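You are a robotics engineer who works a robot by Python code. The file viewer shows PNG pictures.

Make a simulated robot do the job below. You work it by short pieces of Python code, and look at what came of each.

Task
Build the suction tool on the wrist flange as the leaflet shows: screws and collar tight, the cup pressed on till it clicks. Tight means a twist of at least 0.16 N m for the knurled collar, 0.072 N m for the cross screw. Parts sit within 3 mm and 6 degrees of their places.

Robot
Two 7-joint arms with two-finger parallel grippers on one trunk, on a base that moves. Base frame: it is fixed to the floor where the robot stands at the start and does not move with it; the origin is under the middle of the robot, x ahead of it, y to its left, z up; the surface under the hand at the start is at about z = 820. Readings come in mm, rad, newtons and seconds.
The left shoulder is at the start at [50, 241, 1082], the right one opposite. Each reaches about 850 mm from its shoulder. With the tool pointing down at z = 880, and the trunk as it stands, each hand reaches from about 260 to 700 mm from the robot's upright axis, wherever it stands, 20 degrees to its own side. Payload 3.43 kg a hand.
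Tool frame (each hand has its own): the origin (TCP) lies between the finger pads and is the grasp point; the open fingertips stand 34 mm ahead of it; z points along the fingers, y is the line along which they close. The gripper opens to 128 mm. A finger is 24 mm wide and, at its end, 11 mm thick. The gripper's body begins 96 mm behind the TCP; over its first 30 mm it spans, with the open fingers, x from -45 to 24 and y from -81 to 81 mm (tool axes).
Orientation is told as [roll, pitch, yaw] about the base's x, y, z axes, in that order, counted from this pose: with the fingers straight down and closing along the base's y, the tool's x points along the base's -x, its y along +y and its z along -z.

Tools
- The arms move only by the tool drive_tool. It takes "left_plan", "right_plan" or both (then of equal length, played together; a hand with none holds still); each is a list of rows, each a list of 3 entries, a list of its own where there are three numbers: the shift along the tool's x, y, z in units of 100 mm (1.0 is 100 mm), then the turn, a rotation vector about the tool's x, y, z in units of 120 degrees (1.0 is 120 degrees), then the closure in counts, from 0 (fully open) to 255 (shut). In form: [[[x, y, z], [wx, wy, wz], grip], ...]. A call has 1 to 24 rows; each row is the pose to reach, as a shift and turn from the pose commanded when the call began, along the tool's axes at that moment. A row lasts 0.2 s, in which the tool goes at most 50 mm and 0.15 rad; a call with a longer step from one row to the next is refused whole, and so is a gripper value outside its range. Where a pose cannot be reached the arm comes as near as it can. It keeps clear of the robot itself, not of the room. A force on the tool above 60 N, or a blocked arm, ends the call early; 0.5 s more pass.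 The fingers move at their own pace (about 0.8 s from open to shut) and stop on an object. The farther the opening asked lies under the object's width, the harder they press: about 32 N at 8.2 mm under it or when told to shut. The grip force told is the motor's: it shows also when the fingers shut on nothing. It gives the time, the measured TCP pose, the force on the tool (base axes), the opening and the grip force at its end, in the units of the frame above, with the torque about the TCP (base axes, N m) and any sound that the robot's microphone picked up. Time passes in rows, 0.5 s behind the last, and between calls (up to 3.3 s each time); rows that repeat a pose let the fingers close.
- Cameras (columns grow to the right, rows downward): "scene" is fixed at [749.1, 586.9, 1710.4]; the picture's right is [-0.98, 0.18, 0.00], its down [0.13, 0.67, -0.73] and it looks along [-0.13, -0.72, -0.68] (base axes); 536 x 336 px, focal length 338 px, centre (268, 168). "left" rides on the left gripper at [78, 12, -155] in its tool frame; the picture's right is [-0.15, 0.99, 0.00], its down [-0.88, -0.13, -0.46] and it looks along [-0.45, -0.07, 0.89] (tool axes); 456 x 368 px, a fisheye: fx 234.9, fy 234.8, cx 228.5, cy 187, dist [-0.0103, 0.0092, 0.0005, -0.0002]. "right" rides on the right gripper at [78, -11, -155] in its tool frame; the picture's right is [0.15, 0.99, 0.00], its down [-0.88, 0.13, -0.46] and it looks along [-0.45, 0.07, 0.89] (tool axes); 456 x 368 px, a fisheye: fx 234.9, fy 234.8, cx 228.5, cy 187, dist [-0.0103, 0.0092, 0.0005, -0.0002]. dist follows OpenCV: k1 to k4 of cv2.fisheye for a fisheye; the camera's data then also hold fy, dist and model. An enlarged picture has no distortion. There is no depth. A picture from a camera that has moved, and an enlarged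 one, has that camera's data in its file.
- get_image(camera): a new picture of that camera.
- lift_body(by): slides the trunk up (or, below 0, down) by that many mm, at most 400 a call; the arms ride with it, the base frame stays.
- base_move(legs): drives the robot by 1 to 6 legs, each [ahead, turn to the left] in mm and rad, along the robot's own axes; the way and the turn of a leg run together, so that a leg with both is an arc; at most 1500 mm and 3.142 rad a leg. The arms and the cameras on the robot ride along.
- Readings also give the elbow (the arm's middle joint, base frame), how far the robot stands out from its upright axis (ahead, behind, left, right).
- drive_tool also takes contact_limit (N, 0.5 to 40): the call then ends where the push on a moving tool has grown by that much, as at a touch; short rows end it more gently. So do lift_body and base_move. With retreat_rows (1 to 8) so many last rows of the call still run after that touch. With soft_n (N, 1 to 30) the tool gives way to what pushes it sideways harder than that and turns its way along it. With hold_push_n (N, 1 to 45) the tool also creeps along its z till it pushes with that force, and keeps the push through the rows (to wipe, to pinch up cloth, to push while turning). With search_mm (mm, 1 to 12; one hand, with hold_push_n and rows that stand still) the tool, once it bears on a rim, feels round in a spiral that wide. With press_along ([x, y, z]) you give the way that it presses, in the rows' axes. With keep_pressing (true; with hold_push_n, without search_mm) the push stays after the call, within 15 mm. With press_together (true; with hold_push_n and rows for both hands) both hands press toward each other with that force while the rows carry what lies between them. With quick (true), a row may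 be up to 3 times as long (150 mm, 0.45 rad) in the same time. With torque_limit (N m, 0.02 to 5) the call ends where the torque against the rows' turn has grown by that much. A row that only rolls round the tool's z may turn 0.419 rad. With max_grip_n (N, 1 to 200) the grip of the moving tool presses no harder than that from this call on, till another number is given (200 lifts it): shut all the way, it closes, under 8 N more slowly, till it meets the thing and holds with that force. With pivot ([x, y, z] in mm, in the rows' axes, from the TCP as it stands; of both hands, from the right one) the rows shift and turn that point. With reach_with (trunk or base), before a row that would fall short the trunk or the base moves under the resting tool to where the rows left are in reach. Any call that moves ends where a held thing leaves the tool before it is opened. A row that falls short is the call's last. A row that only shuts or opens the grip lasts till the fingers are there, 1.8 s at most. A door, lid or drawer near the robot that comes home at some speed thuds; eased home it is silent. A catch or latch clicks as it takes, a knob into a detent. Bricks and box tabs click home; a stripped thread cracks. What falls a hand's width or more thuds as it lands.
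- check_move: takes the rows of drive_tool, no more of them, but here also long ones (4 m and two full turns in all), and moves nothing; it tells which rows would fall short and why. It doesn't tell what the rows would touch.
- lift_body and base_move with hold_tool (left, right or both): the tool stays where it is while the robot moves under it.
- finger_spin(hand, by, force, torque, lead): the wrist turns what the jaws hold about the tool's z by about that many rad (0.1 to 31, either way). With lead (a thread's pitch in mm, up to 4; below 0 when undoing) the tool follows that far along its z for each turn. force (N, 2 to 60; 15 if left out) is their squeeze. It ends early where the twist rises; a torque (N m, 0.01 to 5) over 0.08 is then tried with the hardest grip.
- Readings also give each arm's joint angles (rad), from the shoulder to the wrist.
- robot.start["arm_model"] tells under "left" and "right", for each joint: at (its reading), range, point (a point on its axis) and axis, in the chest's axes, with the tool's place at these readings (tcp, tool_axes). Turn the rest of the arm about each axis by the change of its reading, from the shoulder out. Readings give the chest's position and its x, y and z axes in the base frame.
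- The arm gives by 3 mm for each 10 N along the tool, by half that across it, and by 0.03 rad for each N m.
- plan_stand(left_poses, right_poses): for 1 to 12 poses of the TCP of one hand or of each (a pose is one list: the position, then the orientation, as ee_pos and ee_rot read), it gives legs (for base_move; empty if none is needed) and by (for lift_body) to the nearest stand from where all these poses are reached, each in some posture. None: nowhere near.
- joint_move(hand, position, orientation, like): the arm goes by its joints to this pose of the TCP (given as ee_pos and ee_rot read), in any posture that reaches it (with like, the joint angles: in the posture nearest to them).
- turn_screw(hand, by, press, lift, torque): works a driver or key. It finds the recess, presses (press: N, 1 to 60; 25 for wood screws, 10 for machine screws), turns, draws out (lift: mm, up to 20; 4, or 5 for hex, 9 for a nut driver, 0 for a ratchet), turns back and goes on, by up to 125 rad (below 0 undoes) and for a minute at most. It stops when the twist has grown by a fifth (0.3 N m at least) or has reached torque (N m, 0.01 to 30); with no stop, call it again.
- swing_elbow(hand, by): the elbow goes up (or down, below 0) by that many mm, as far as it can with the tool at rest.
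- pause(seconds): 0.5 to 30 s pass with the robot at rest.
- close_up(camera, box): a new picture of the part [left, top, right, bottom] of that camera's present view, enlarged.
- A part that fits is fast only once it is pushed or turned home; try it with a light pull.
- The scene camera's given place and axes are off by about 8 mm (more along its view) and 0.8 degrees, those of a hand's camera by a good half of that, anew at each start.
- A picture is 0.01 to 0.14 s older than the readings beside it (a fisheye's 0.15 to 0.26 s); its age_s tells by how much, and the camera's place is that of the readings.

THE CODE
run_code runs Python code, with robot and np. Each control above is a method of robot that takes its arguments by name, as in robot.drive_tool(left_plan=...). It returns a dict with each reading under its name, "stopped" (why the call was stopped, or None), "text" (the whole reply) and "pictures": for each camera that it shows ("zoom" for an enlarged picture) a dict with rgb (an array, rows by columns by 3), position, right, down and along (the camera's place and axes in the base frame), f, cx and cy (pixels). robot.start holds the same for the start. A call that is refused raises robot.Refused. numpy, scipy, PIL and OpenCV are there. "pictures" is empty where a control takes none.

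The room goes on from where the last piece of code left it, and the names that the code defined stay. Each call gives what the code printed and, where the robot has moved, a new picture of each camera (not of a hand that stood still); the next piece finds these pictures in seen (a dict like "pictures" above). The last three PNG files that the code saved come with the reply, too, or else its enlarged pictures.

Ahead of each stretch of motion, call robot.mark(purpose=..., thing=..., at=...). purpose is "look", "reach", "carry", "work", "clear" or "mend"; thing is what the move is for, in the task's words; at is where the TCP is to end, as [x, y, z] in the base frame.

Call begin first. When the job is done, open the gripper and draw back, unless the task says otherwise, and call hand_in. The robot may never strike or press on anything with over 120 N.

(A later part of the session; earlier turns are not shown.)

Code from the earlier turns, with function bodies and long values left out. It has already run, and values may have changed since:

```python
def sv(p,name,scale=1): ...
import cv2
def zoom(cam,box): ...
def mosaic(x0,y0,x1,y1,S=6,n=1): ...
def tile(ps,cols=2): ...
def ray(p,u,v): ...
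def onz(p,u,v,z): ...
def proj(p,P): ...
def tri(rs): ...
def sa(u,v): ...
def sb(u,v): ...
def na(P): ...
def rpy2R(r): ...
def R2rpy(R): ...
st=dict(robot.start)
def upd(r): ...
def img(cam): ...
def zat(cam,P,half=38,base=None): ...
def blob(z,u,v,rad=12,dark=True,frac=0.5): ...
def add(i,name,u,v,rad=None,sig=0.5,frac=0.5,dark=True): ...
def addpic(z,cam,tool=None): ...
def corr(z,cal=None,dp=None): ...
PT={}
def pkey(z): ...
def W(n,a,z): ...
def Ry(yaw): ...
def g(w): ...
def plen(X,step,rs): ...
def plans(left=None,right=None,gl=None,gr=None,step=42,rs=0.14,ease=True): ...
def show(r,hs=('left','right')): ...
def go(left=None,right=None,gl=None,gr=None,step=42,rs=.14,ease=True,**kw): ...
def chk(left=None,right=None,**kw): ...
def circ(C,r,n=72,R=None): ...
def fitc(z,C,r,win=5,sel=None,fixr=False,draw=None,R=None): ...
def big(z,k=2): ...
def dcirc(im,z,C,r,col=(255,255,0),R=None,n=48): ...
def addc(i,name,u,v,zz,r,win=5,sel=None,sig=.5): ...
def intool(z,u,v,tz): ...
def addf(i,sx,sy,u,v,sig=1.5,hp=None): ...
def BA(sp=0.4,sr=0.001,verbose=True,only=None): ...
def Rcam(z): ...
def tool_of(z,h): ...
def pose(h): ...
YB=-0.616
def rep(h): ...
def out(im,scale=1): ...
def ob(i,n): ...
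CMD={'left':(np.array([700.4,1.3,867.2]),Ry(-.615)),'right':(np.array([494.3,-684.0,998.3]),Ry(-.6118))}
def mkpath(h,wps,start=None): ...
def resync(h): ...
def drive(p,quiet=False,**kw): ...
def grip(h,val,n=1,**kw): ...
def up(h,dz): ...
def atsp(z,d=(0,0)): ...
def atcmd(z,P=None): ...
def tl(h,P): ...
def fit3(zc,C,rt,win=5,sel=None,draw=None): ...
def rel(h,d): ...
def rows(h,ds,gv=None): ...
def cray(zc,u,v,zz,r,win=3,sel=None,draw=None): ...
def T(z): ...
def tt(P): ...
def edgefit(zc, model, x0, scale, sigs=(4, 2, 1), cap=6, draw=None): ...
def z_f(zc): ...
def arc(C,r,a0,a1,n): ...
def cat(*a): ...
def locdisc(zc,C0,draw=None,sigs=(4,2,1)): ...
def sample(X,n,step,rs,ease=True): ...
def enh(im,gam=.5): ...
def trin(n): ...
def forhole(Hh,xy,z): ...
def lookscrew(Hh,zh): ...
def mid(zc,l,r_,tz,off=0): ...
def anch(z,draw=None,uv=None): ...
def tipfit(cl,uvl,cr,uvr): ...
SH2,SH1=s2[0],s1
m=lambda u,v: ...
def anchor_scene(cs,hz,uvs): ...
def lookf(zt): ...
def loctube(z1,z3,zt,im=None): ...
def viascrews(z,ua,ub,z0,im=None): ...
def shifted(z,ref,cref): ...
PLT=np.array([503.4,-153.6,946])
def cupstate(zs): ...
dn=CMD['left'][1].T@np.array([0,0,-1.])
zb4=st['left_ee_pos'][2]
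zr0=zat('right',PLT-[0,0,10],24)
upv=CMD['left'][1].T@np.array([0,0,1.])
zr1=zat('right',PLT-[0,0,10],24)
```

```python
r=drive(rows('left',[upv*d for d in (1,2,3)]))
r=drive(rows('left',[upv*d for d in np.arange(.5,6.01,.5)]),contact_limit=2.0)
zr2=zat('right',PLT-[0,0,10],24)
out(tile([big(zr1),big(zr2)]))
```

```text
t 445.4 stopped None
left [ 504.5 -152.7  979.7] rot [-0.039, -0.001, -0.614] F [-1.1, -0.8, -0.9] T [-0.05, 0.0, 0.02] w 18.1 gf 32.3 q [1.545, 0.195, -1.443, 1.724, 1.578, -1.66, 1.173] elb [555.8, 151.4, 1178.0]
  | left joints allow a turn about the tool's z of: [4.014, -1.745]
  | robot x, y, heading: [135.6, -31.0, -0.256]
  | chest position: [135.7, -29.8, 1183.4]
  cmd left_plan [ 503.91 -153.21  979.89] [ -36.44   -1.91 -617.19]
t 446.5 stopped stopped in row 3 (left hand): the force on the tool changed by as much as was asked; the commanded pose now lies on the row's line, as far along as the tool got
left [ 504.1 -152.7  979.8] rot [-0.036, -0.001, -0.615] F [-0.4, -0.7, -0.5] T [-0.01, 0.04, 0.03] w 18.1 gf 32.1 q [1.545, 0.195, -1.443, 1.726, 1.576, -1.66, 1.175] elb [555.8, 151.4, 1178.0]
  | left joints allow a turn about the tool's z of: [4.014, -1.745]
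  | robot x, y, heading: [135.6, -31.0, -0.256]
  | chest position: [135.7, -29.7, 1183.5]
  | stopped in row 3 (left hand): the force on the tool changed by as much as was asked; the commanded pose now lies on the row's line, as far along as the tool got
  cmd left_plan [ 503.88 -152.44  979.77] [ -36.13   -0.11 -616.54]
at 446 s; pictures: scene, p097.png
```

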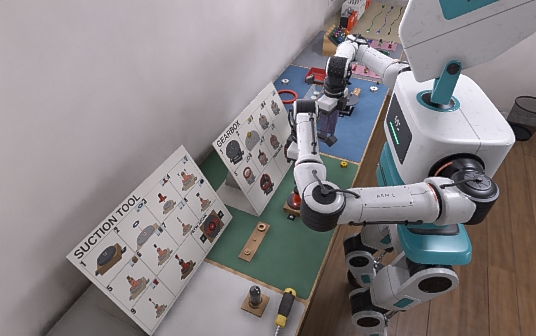

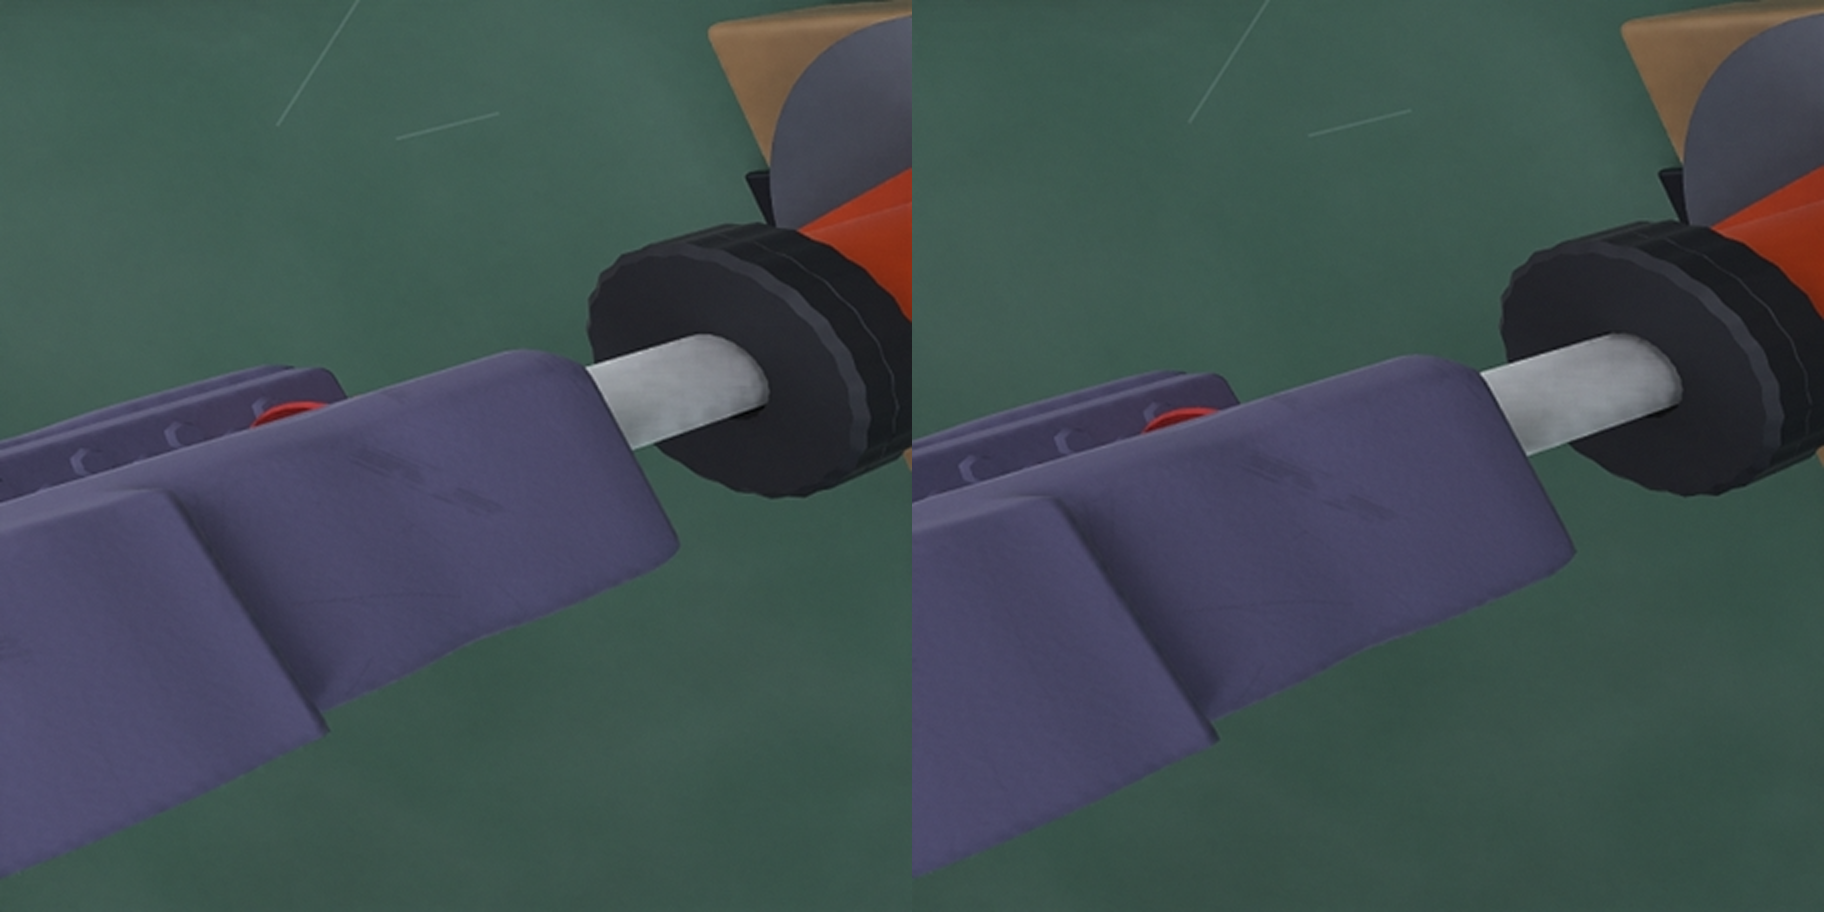

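```python
tgt=W(478,330,1030)
print(tgt)
p=plans(left=[(up('left',50),None),(tgt,Ry(YB))],right=None,gl=g(40),gr=None,step=42,rs=.14,ease=True)
print(robot.check_move(**p)['text'])
robot.mark(purpose="clear",thing="cup",at=[float(v) for v in tgt])
r=grip('left',g(40))
za=zat('left',PLT,45); zb=zat('right',PLT-[0,0,10],24)
out(tile([big(za),big(zb)]))
```

```text
[ 580.83   -4.1  1030.  ]
every row is in reach
t 447.1 stopped None
left [ 504.2 -152.7  979.9] rot [-0.039, -0.003, -0.615] F [-0.5, -0.2, 0.7] T [-0.01, 0.0, 0.0] w 40.1 gf 0.2 q [1.545, 0.195, -1.443, 1.726, 1.578, -1.66, 1.175] elb [555.8, 151.4, 1178.0]
  | left joints allow a turn about the tool's z of: [4.014, -1.745]
  | robot x, y, heading: [135.6, -31.0, -0.256]
  | chest position: [135.7, -29.7, 1183.5]
  cmd left_plan [ 503.88 -152.44  979.77] [ -36.13   -0.11 -616.54]
at 447 s; pictures: scene, left, p098.png
```

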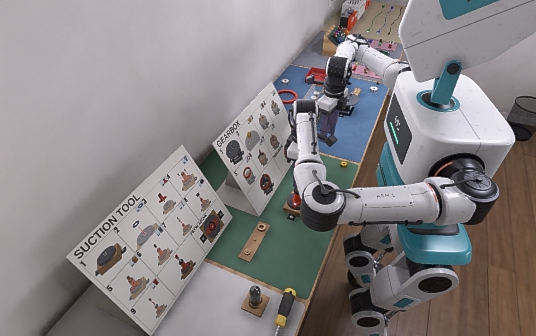

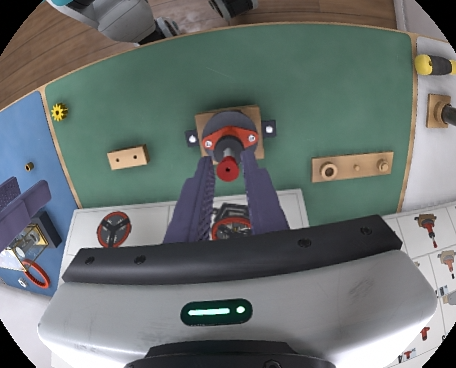

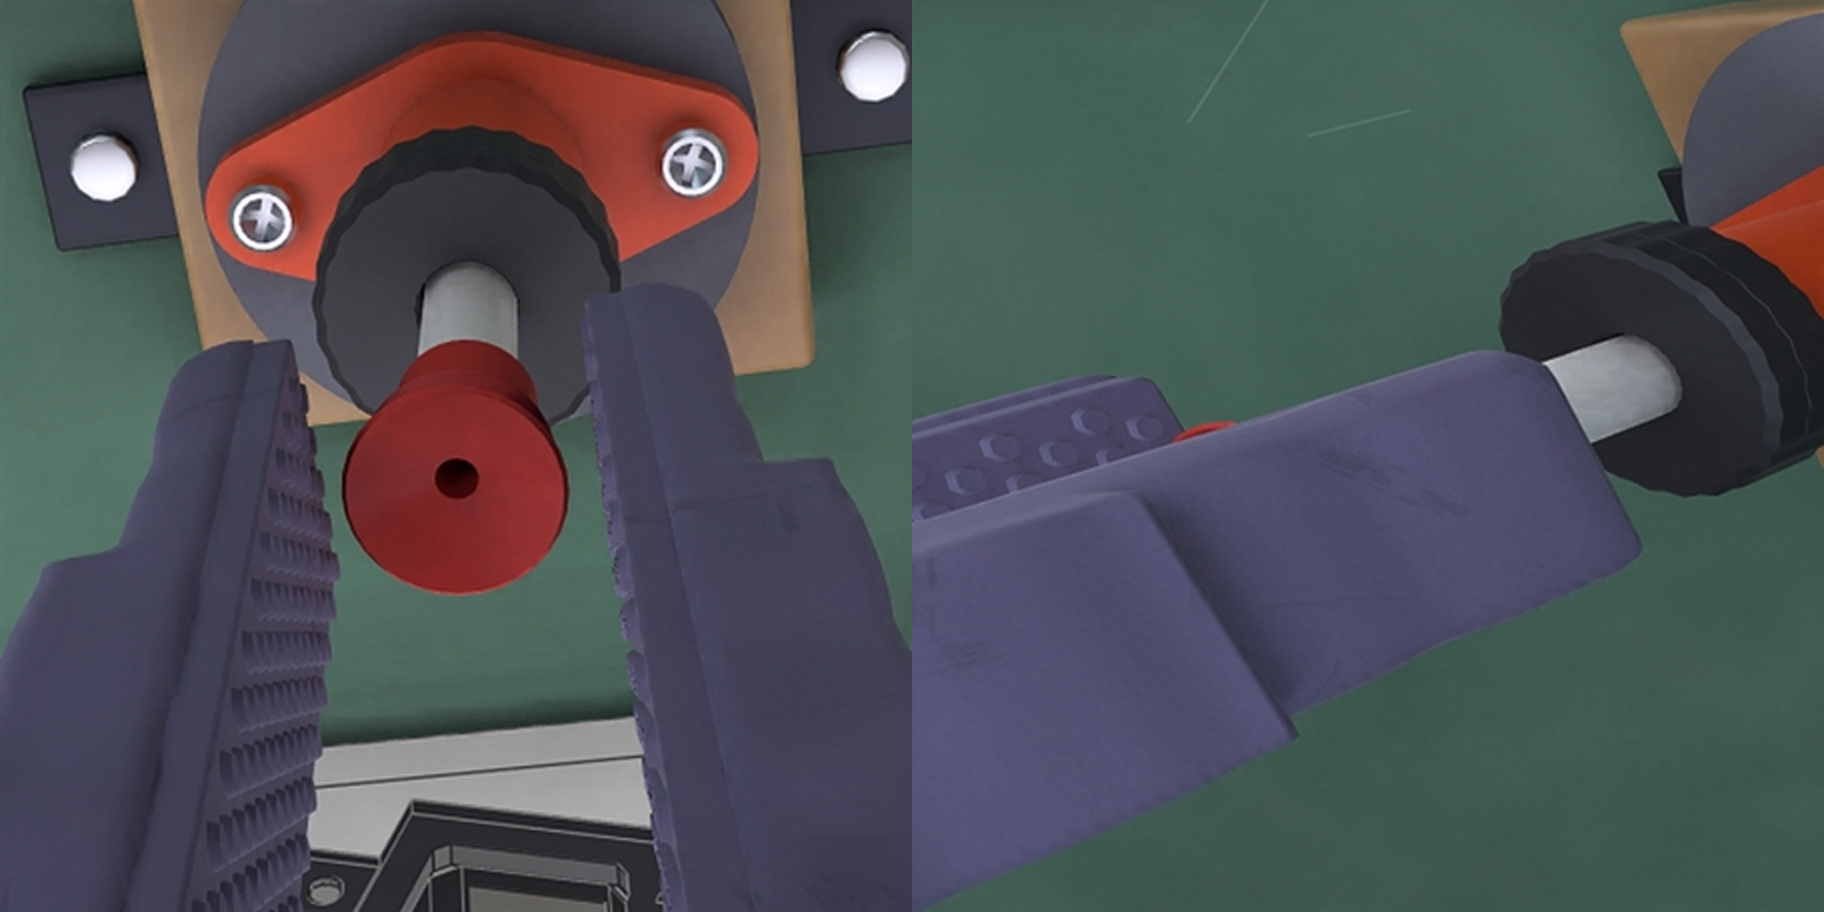

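```python
r=go(left=[(up('left',50),None),(tgt,Ry(YB))],gl=g(40))
za=zat('left',PLT-[0,0,35],40); zb=zat('right',PLT-[0,0,35],40); zc=zat('scene',PLT-[0,0,45],45)
out(tile([big(za),big(zb)])); out(big(zc))
```

```text
t 448.9 stopped None
left [ 581.    -4.9 1030.9] rot [-0.006, -0.002, -0.618] F [-0.4, -0.5, -0.2] T [-0.03, 0.01, 0.02] w 40.1 gf 0.1 q [1.646, 0.649, -1.403, 1.868, 1.696, -1.751, 0.88] elb [539.6, 289.0, 1209.6]
  | left joints allow a turn about the tool's z of: [3.84, -2.094]
  | robot x, y, heading: [135.6, -31.0, -0.256]
  | chest position: [135.6, -30.4, 1186.0]
  cmd left_plan [ 580.83   -4.1  1030.  ] [   0.    0. -616.]
at 449 s; pictures: scene, left, p099.png, p100.png
```

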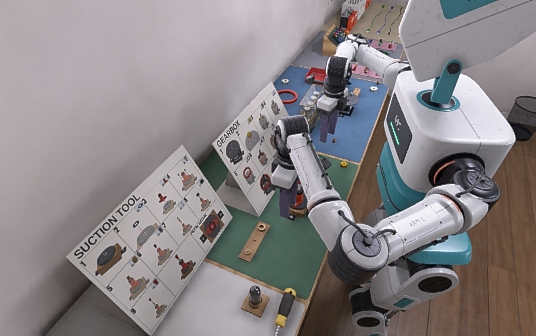

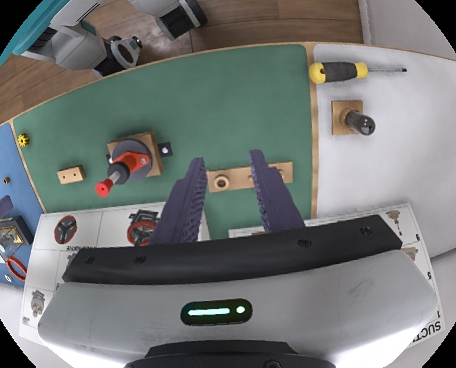

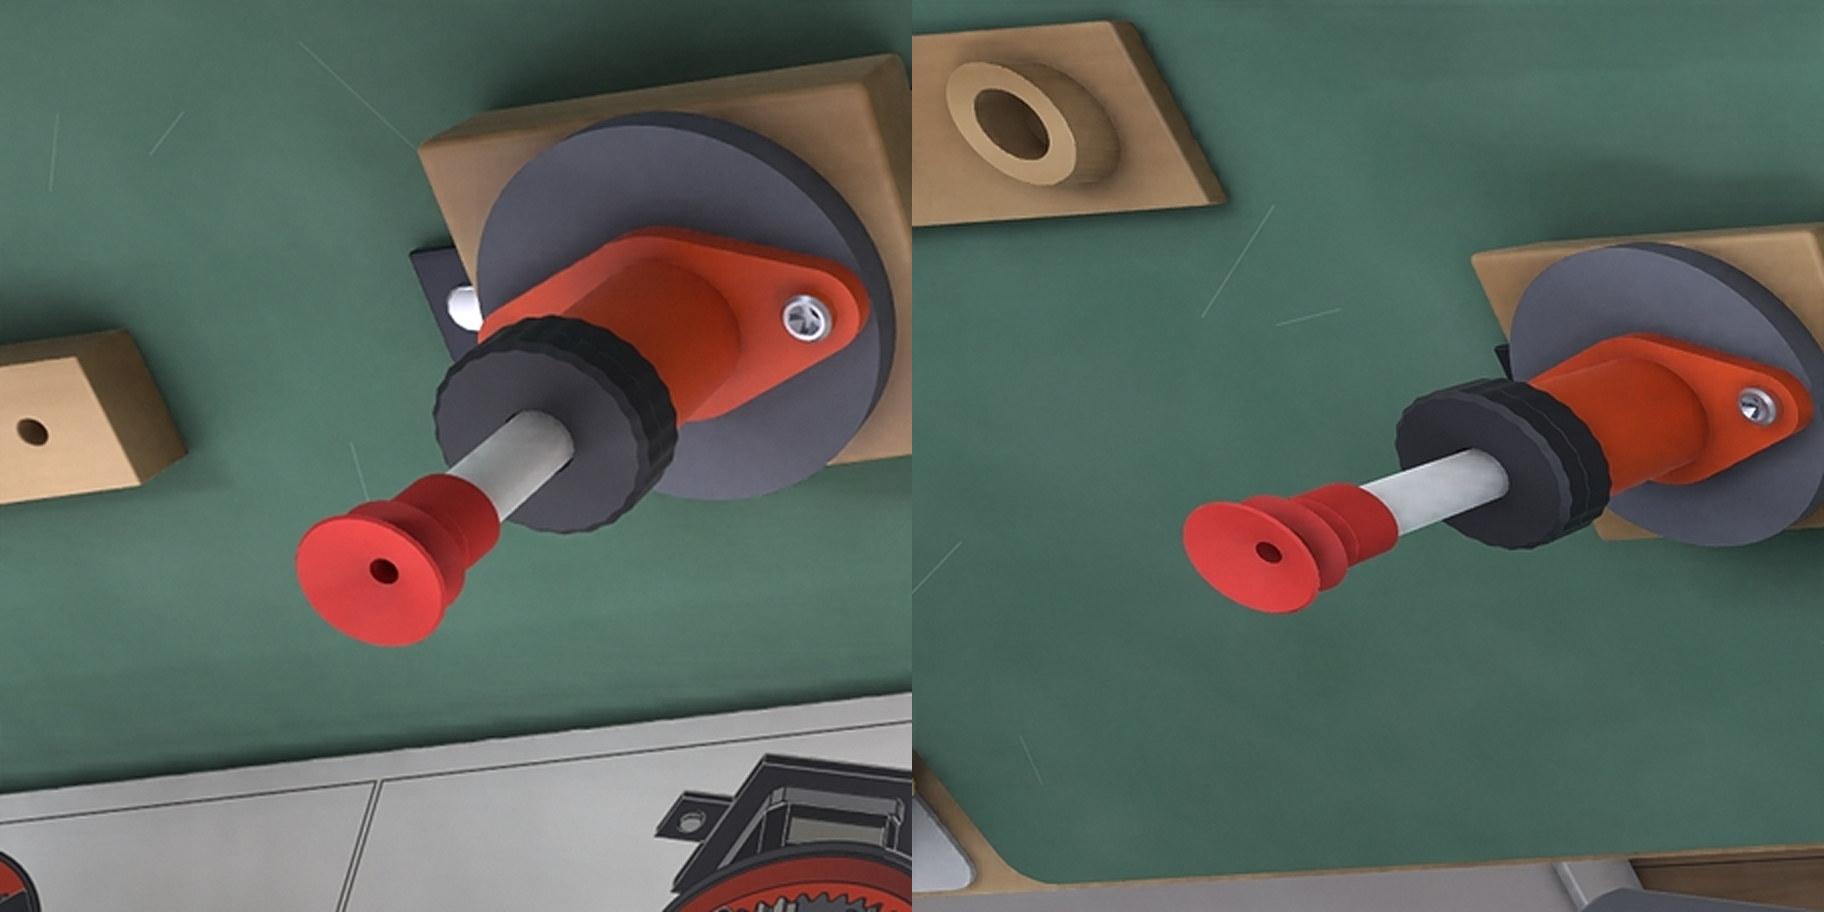

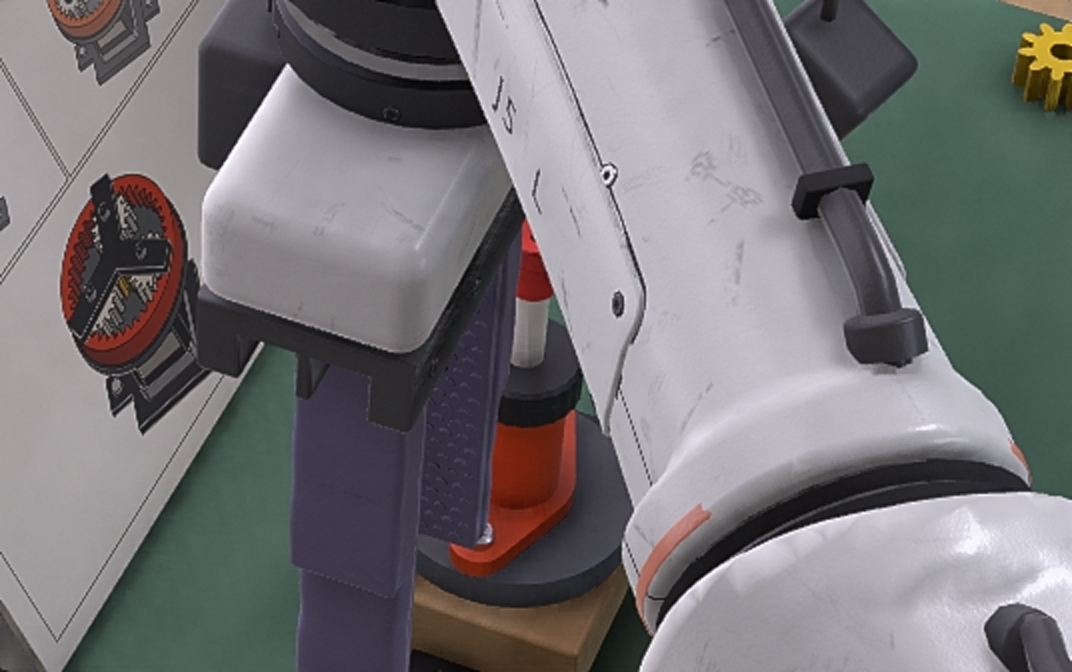

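```python
s0=robot.start['pictures']['scene']['rgb']; s1=img('scene')['rgb']
out(np.hstack([s0,s1]),2)
zl=zoom('scene',[60,140,260,336])
out(zl['rgb'],2)
print(za['rgb'].shape)
```

```text
(456, 456, 3)
at 449 s; pictures: p101.png, p102.png
```

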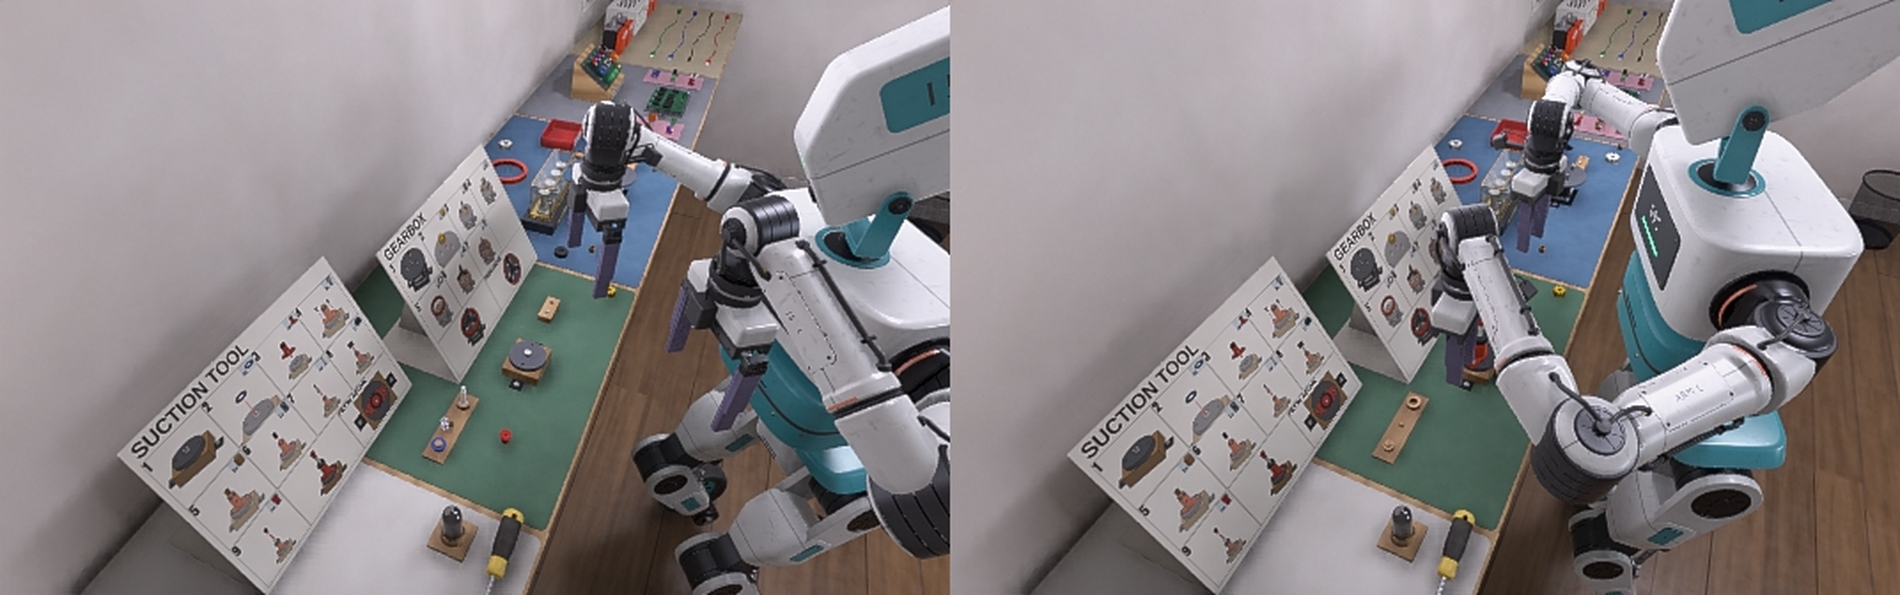

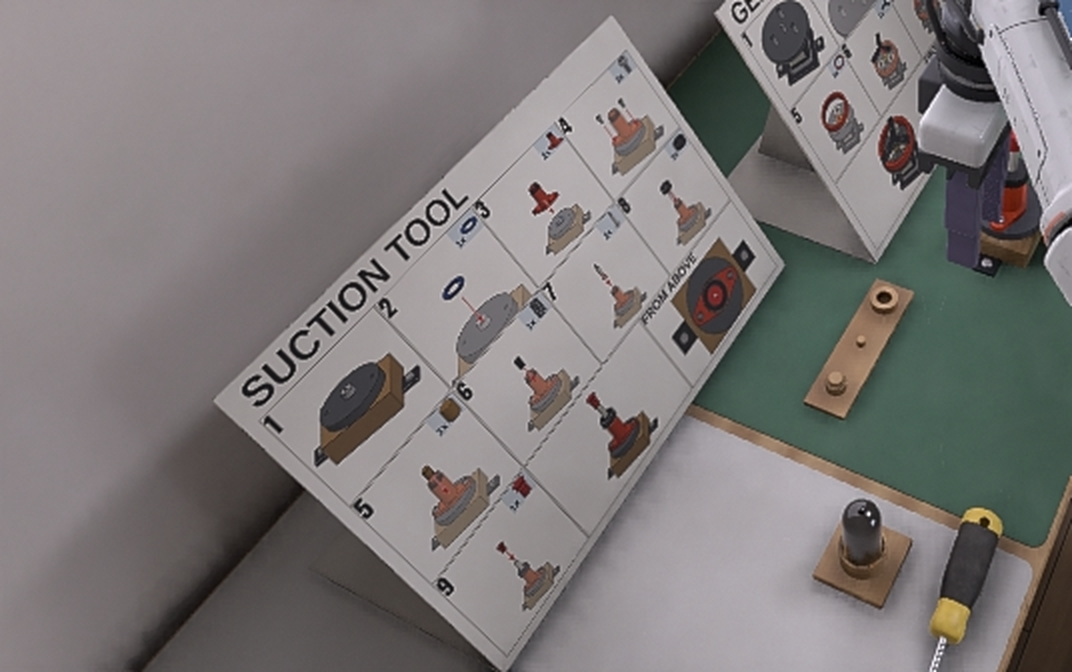

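```python
ia,ib=big(za),big(zb)
A=anch(za,ia,(678/2,312/2));B=anch(zb,ib,((1673-912)/2,397/2))
hole=tri([ray(A,384/2,571/2),ray(B,356/2,552/2)])
rim=tri([ray(A,370/2,581/2),ray(B,(1251-912)/2,558/2)])
col=tri([ray(A,540/2,442/2),ray(B,570/2,474/2)])
print('disc',PT['disc']);print('hole',hole,'\nrim',rim,'\ncollar top',col)
d=rim[0]-col[0];print('lean deg',np.degrees(np.arctan2(np.hypot(*d[:2]),d[2])))
for c_,im in ((A,ia),(B,ib)):
    for z in range(860,965,5):
        u,v=proj(c_,np.r_[PT['disc'][:2],z])*2;cv2.circle(im,(int(u),int(v)),2,(0,255,0),-1)
out(tile([ia,ib]))
```

```text
left shift [ 0.91 -2.76 -0.37] 3.554658334027081
right shift [ 0.41 -0.59 -0.93] 3.043462941567456
disc [ 503.59 -154.02  854.61]
hole (array([ 503.29, -153.58,  955.6 ]), array([0.44, 0.44])) 
rim (array([ 503.16, -153.72,  958.69]), array([0.53, 0.53])) 
collar top (array([ 503.64, -153.57,  910.43]), array([0.13, 0.13]))
lean deg 0.5959374768866712
at 449 s; pictures: p103.png
```

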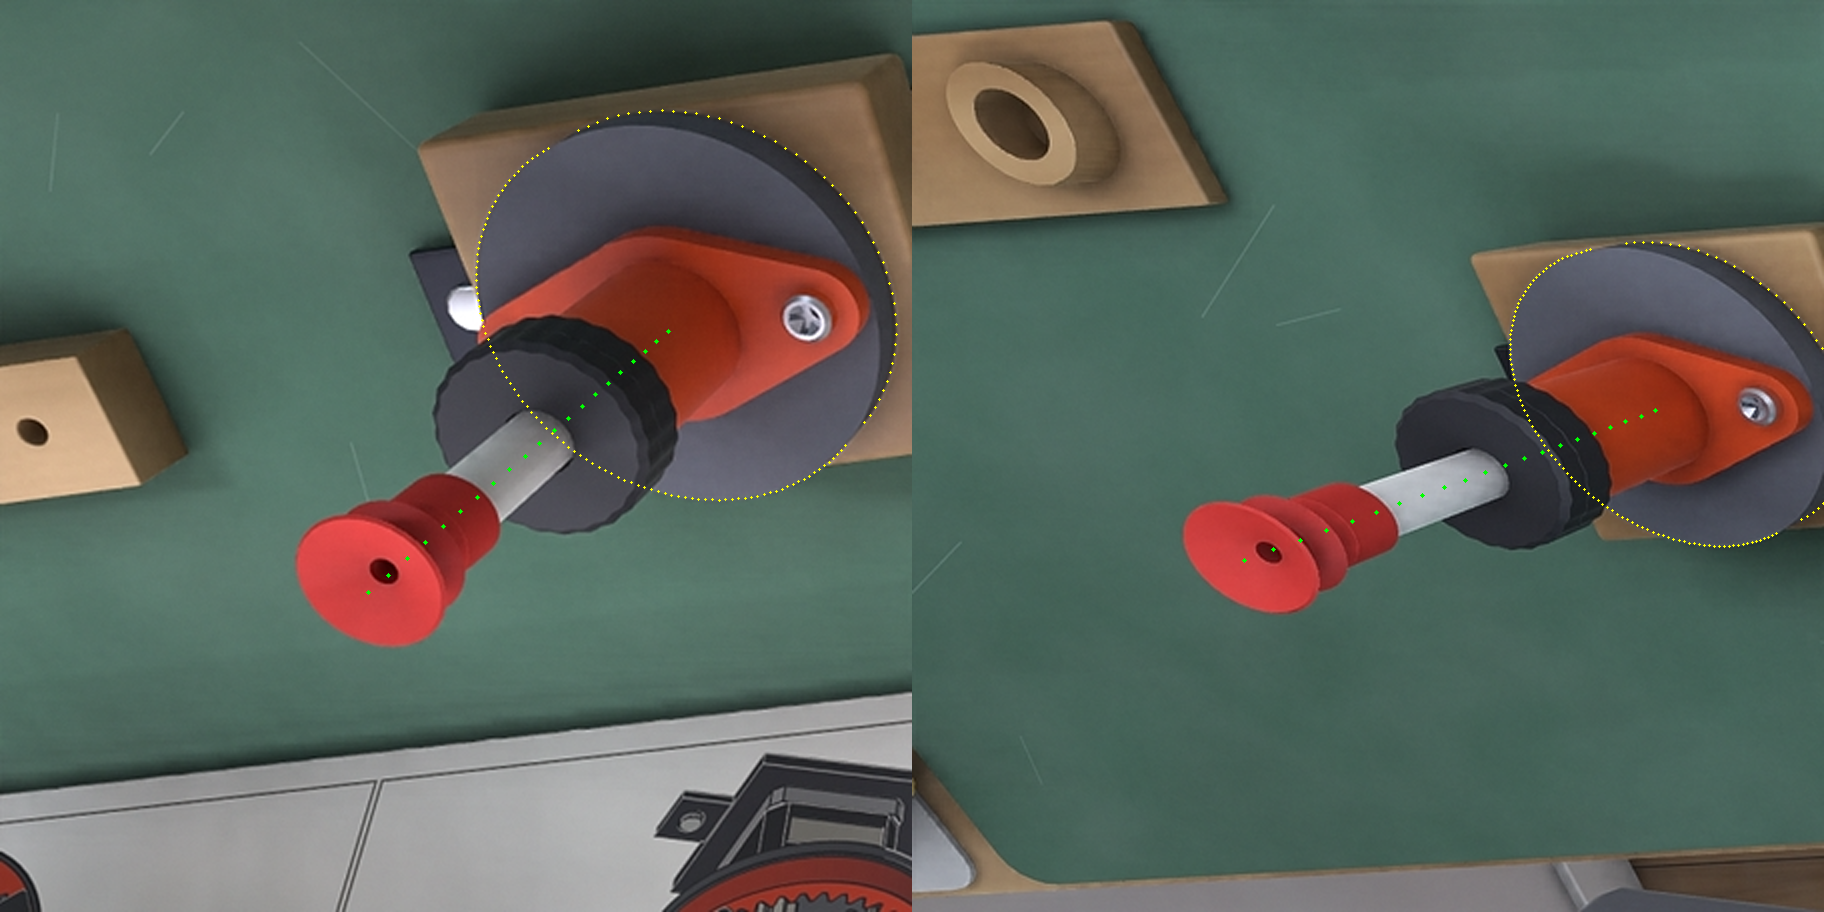

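Request:
hand_in()

```text
Handed in.
```

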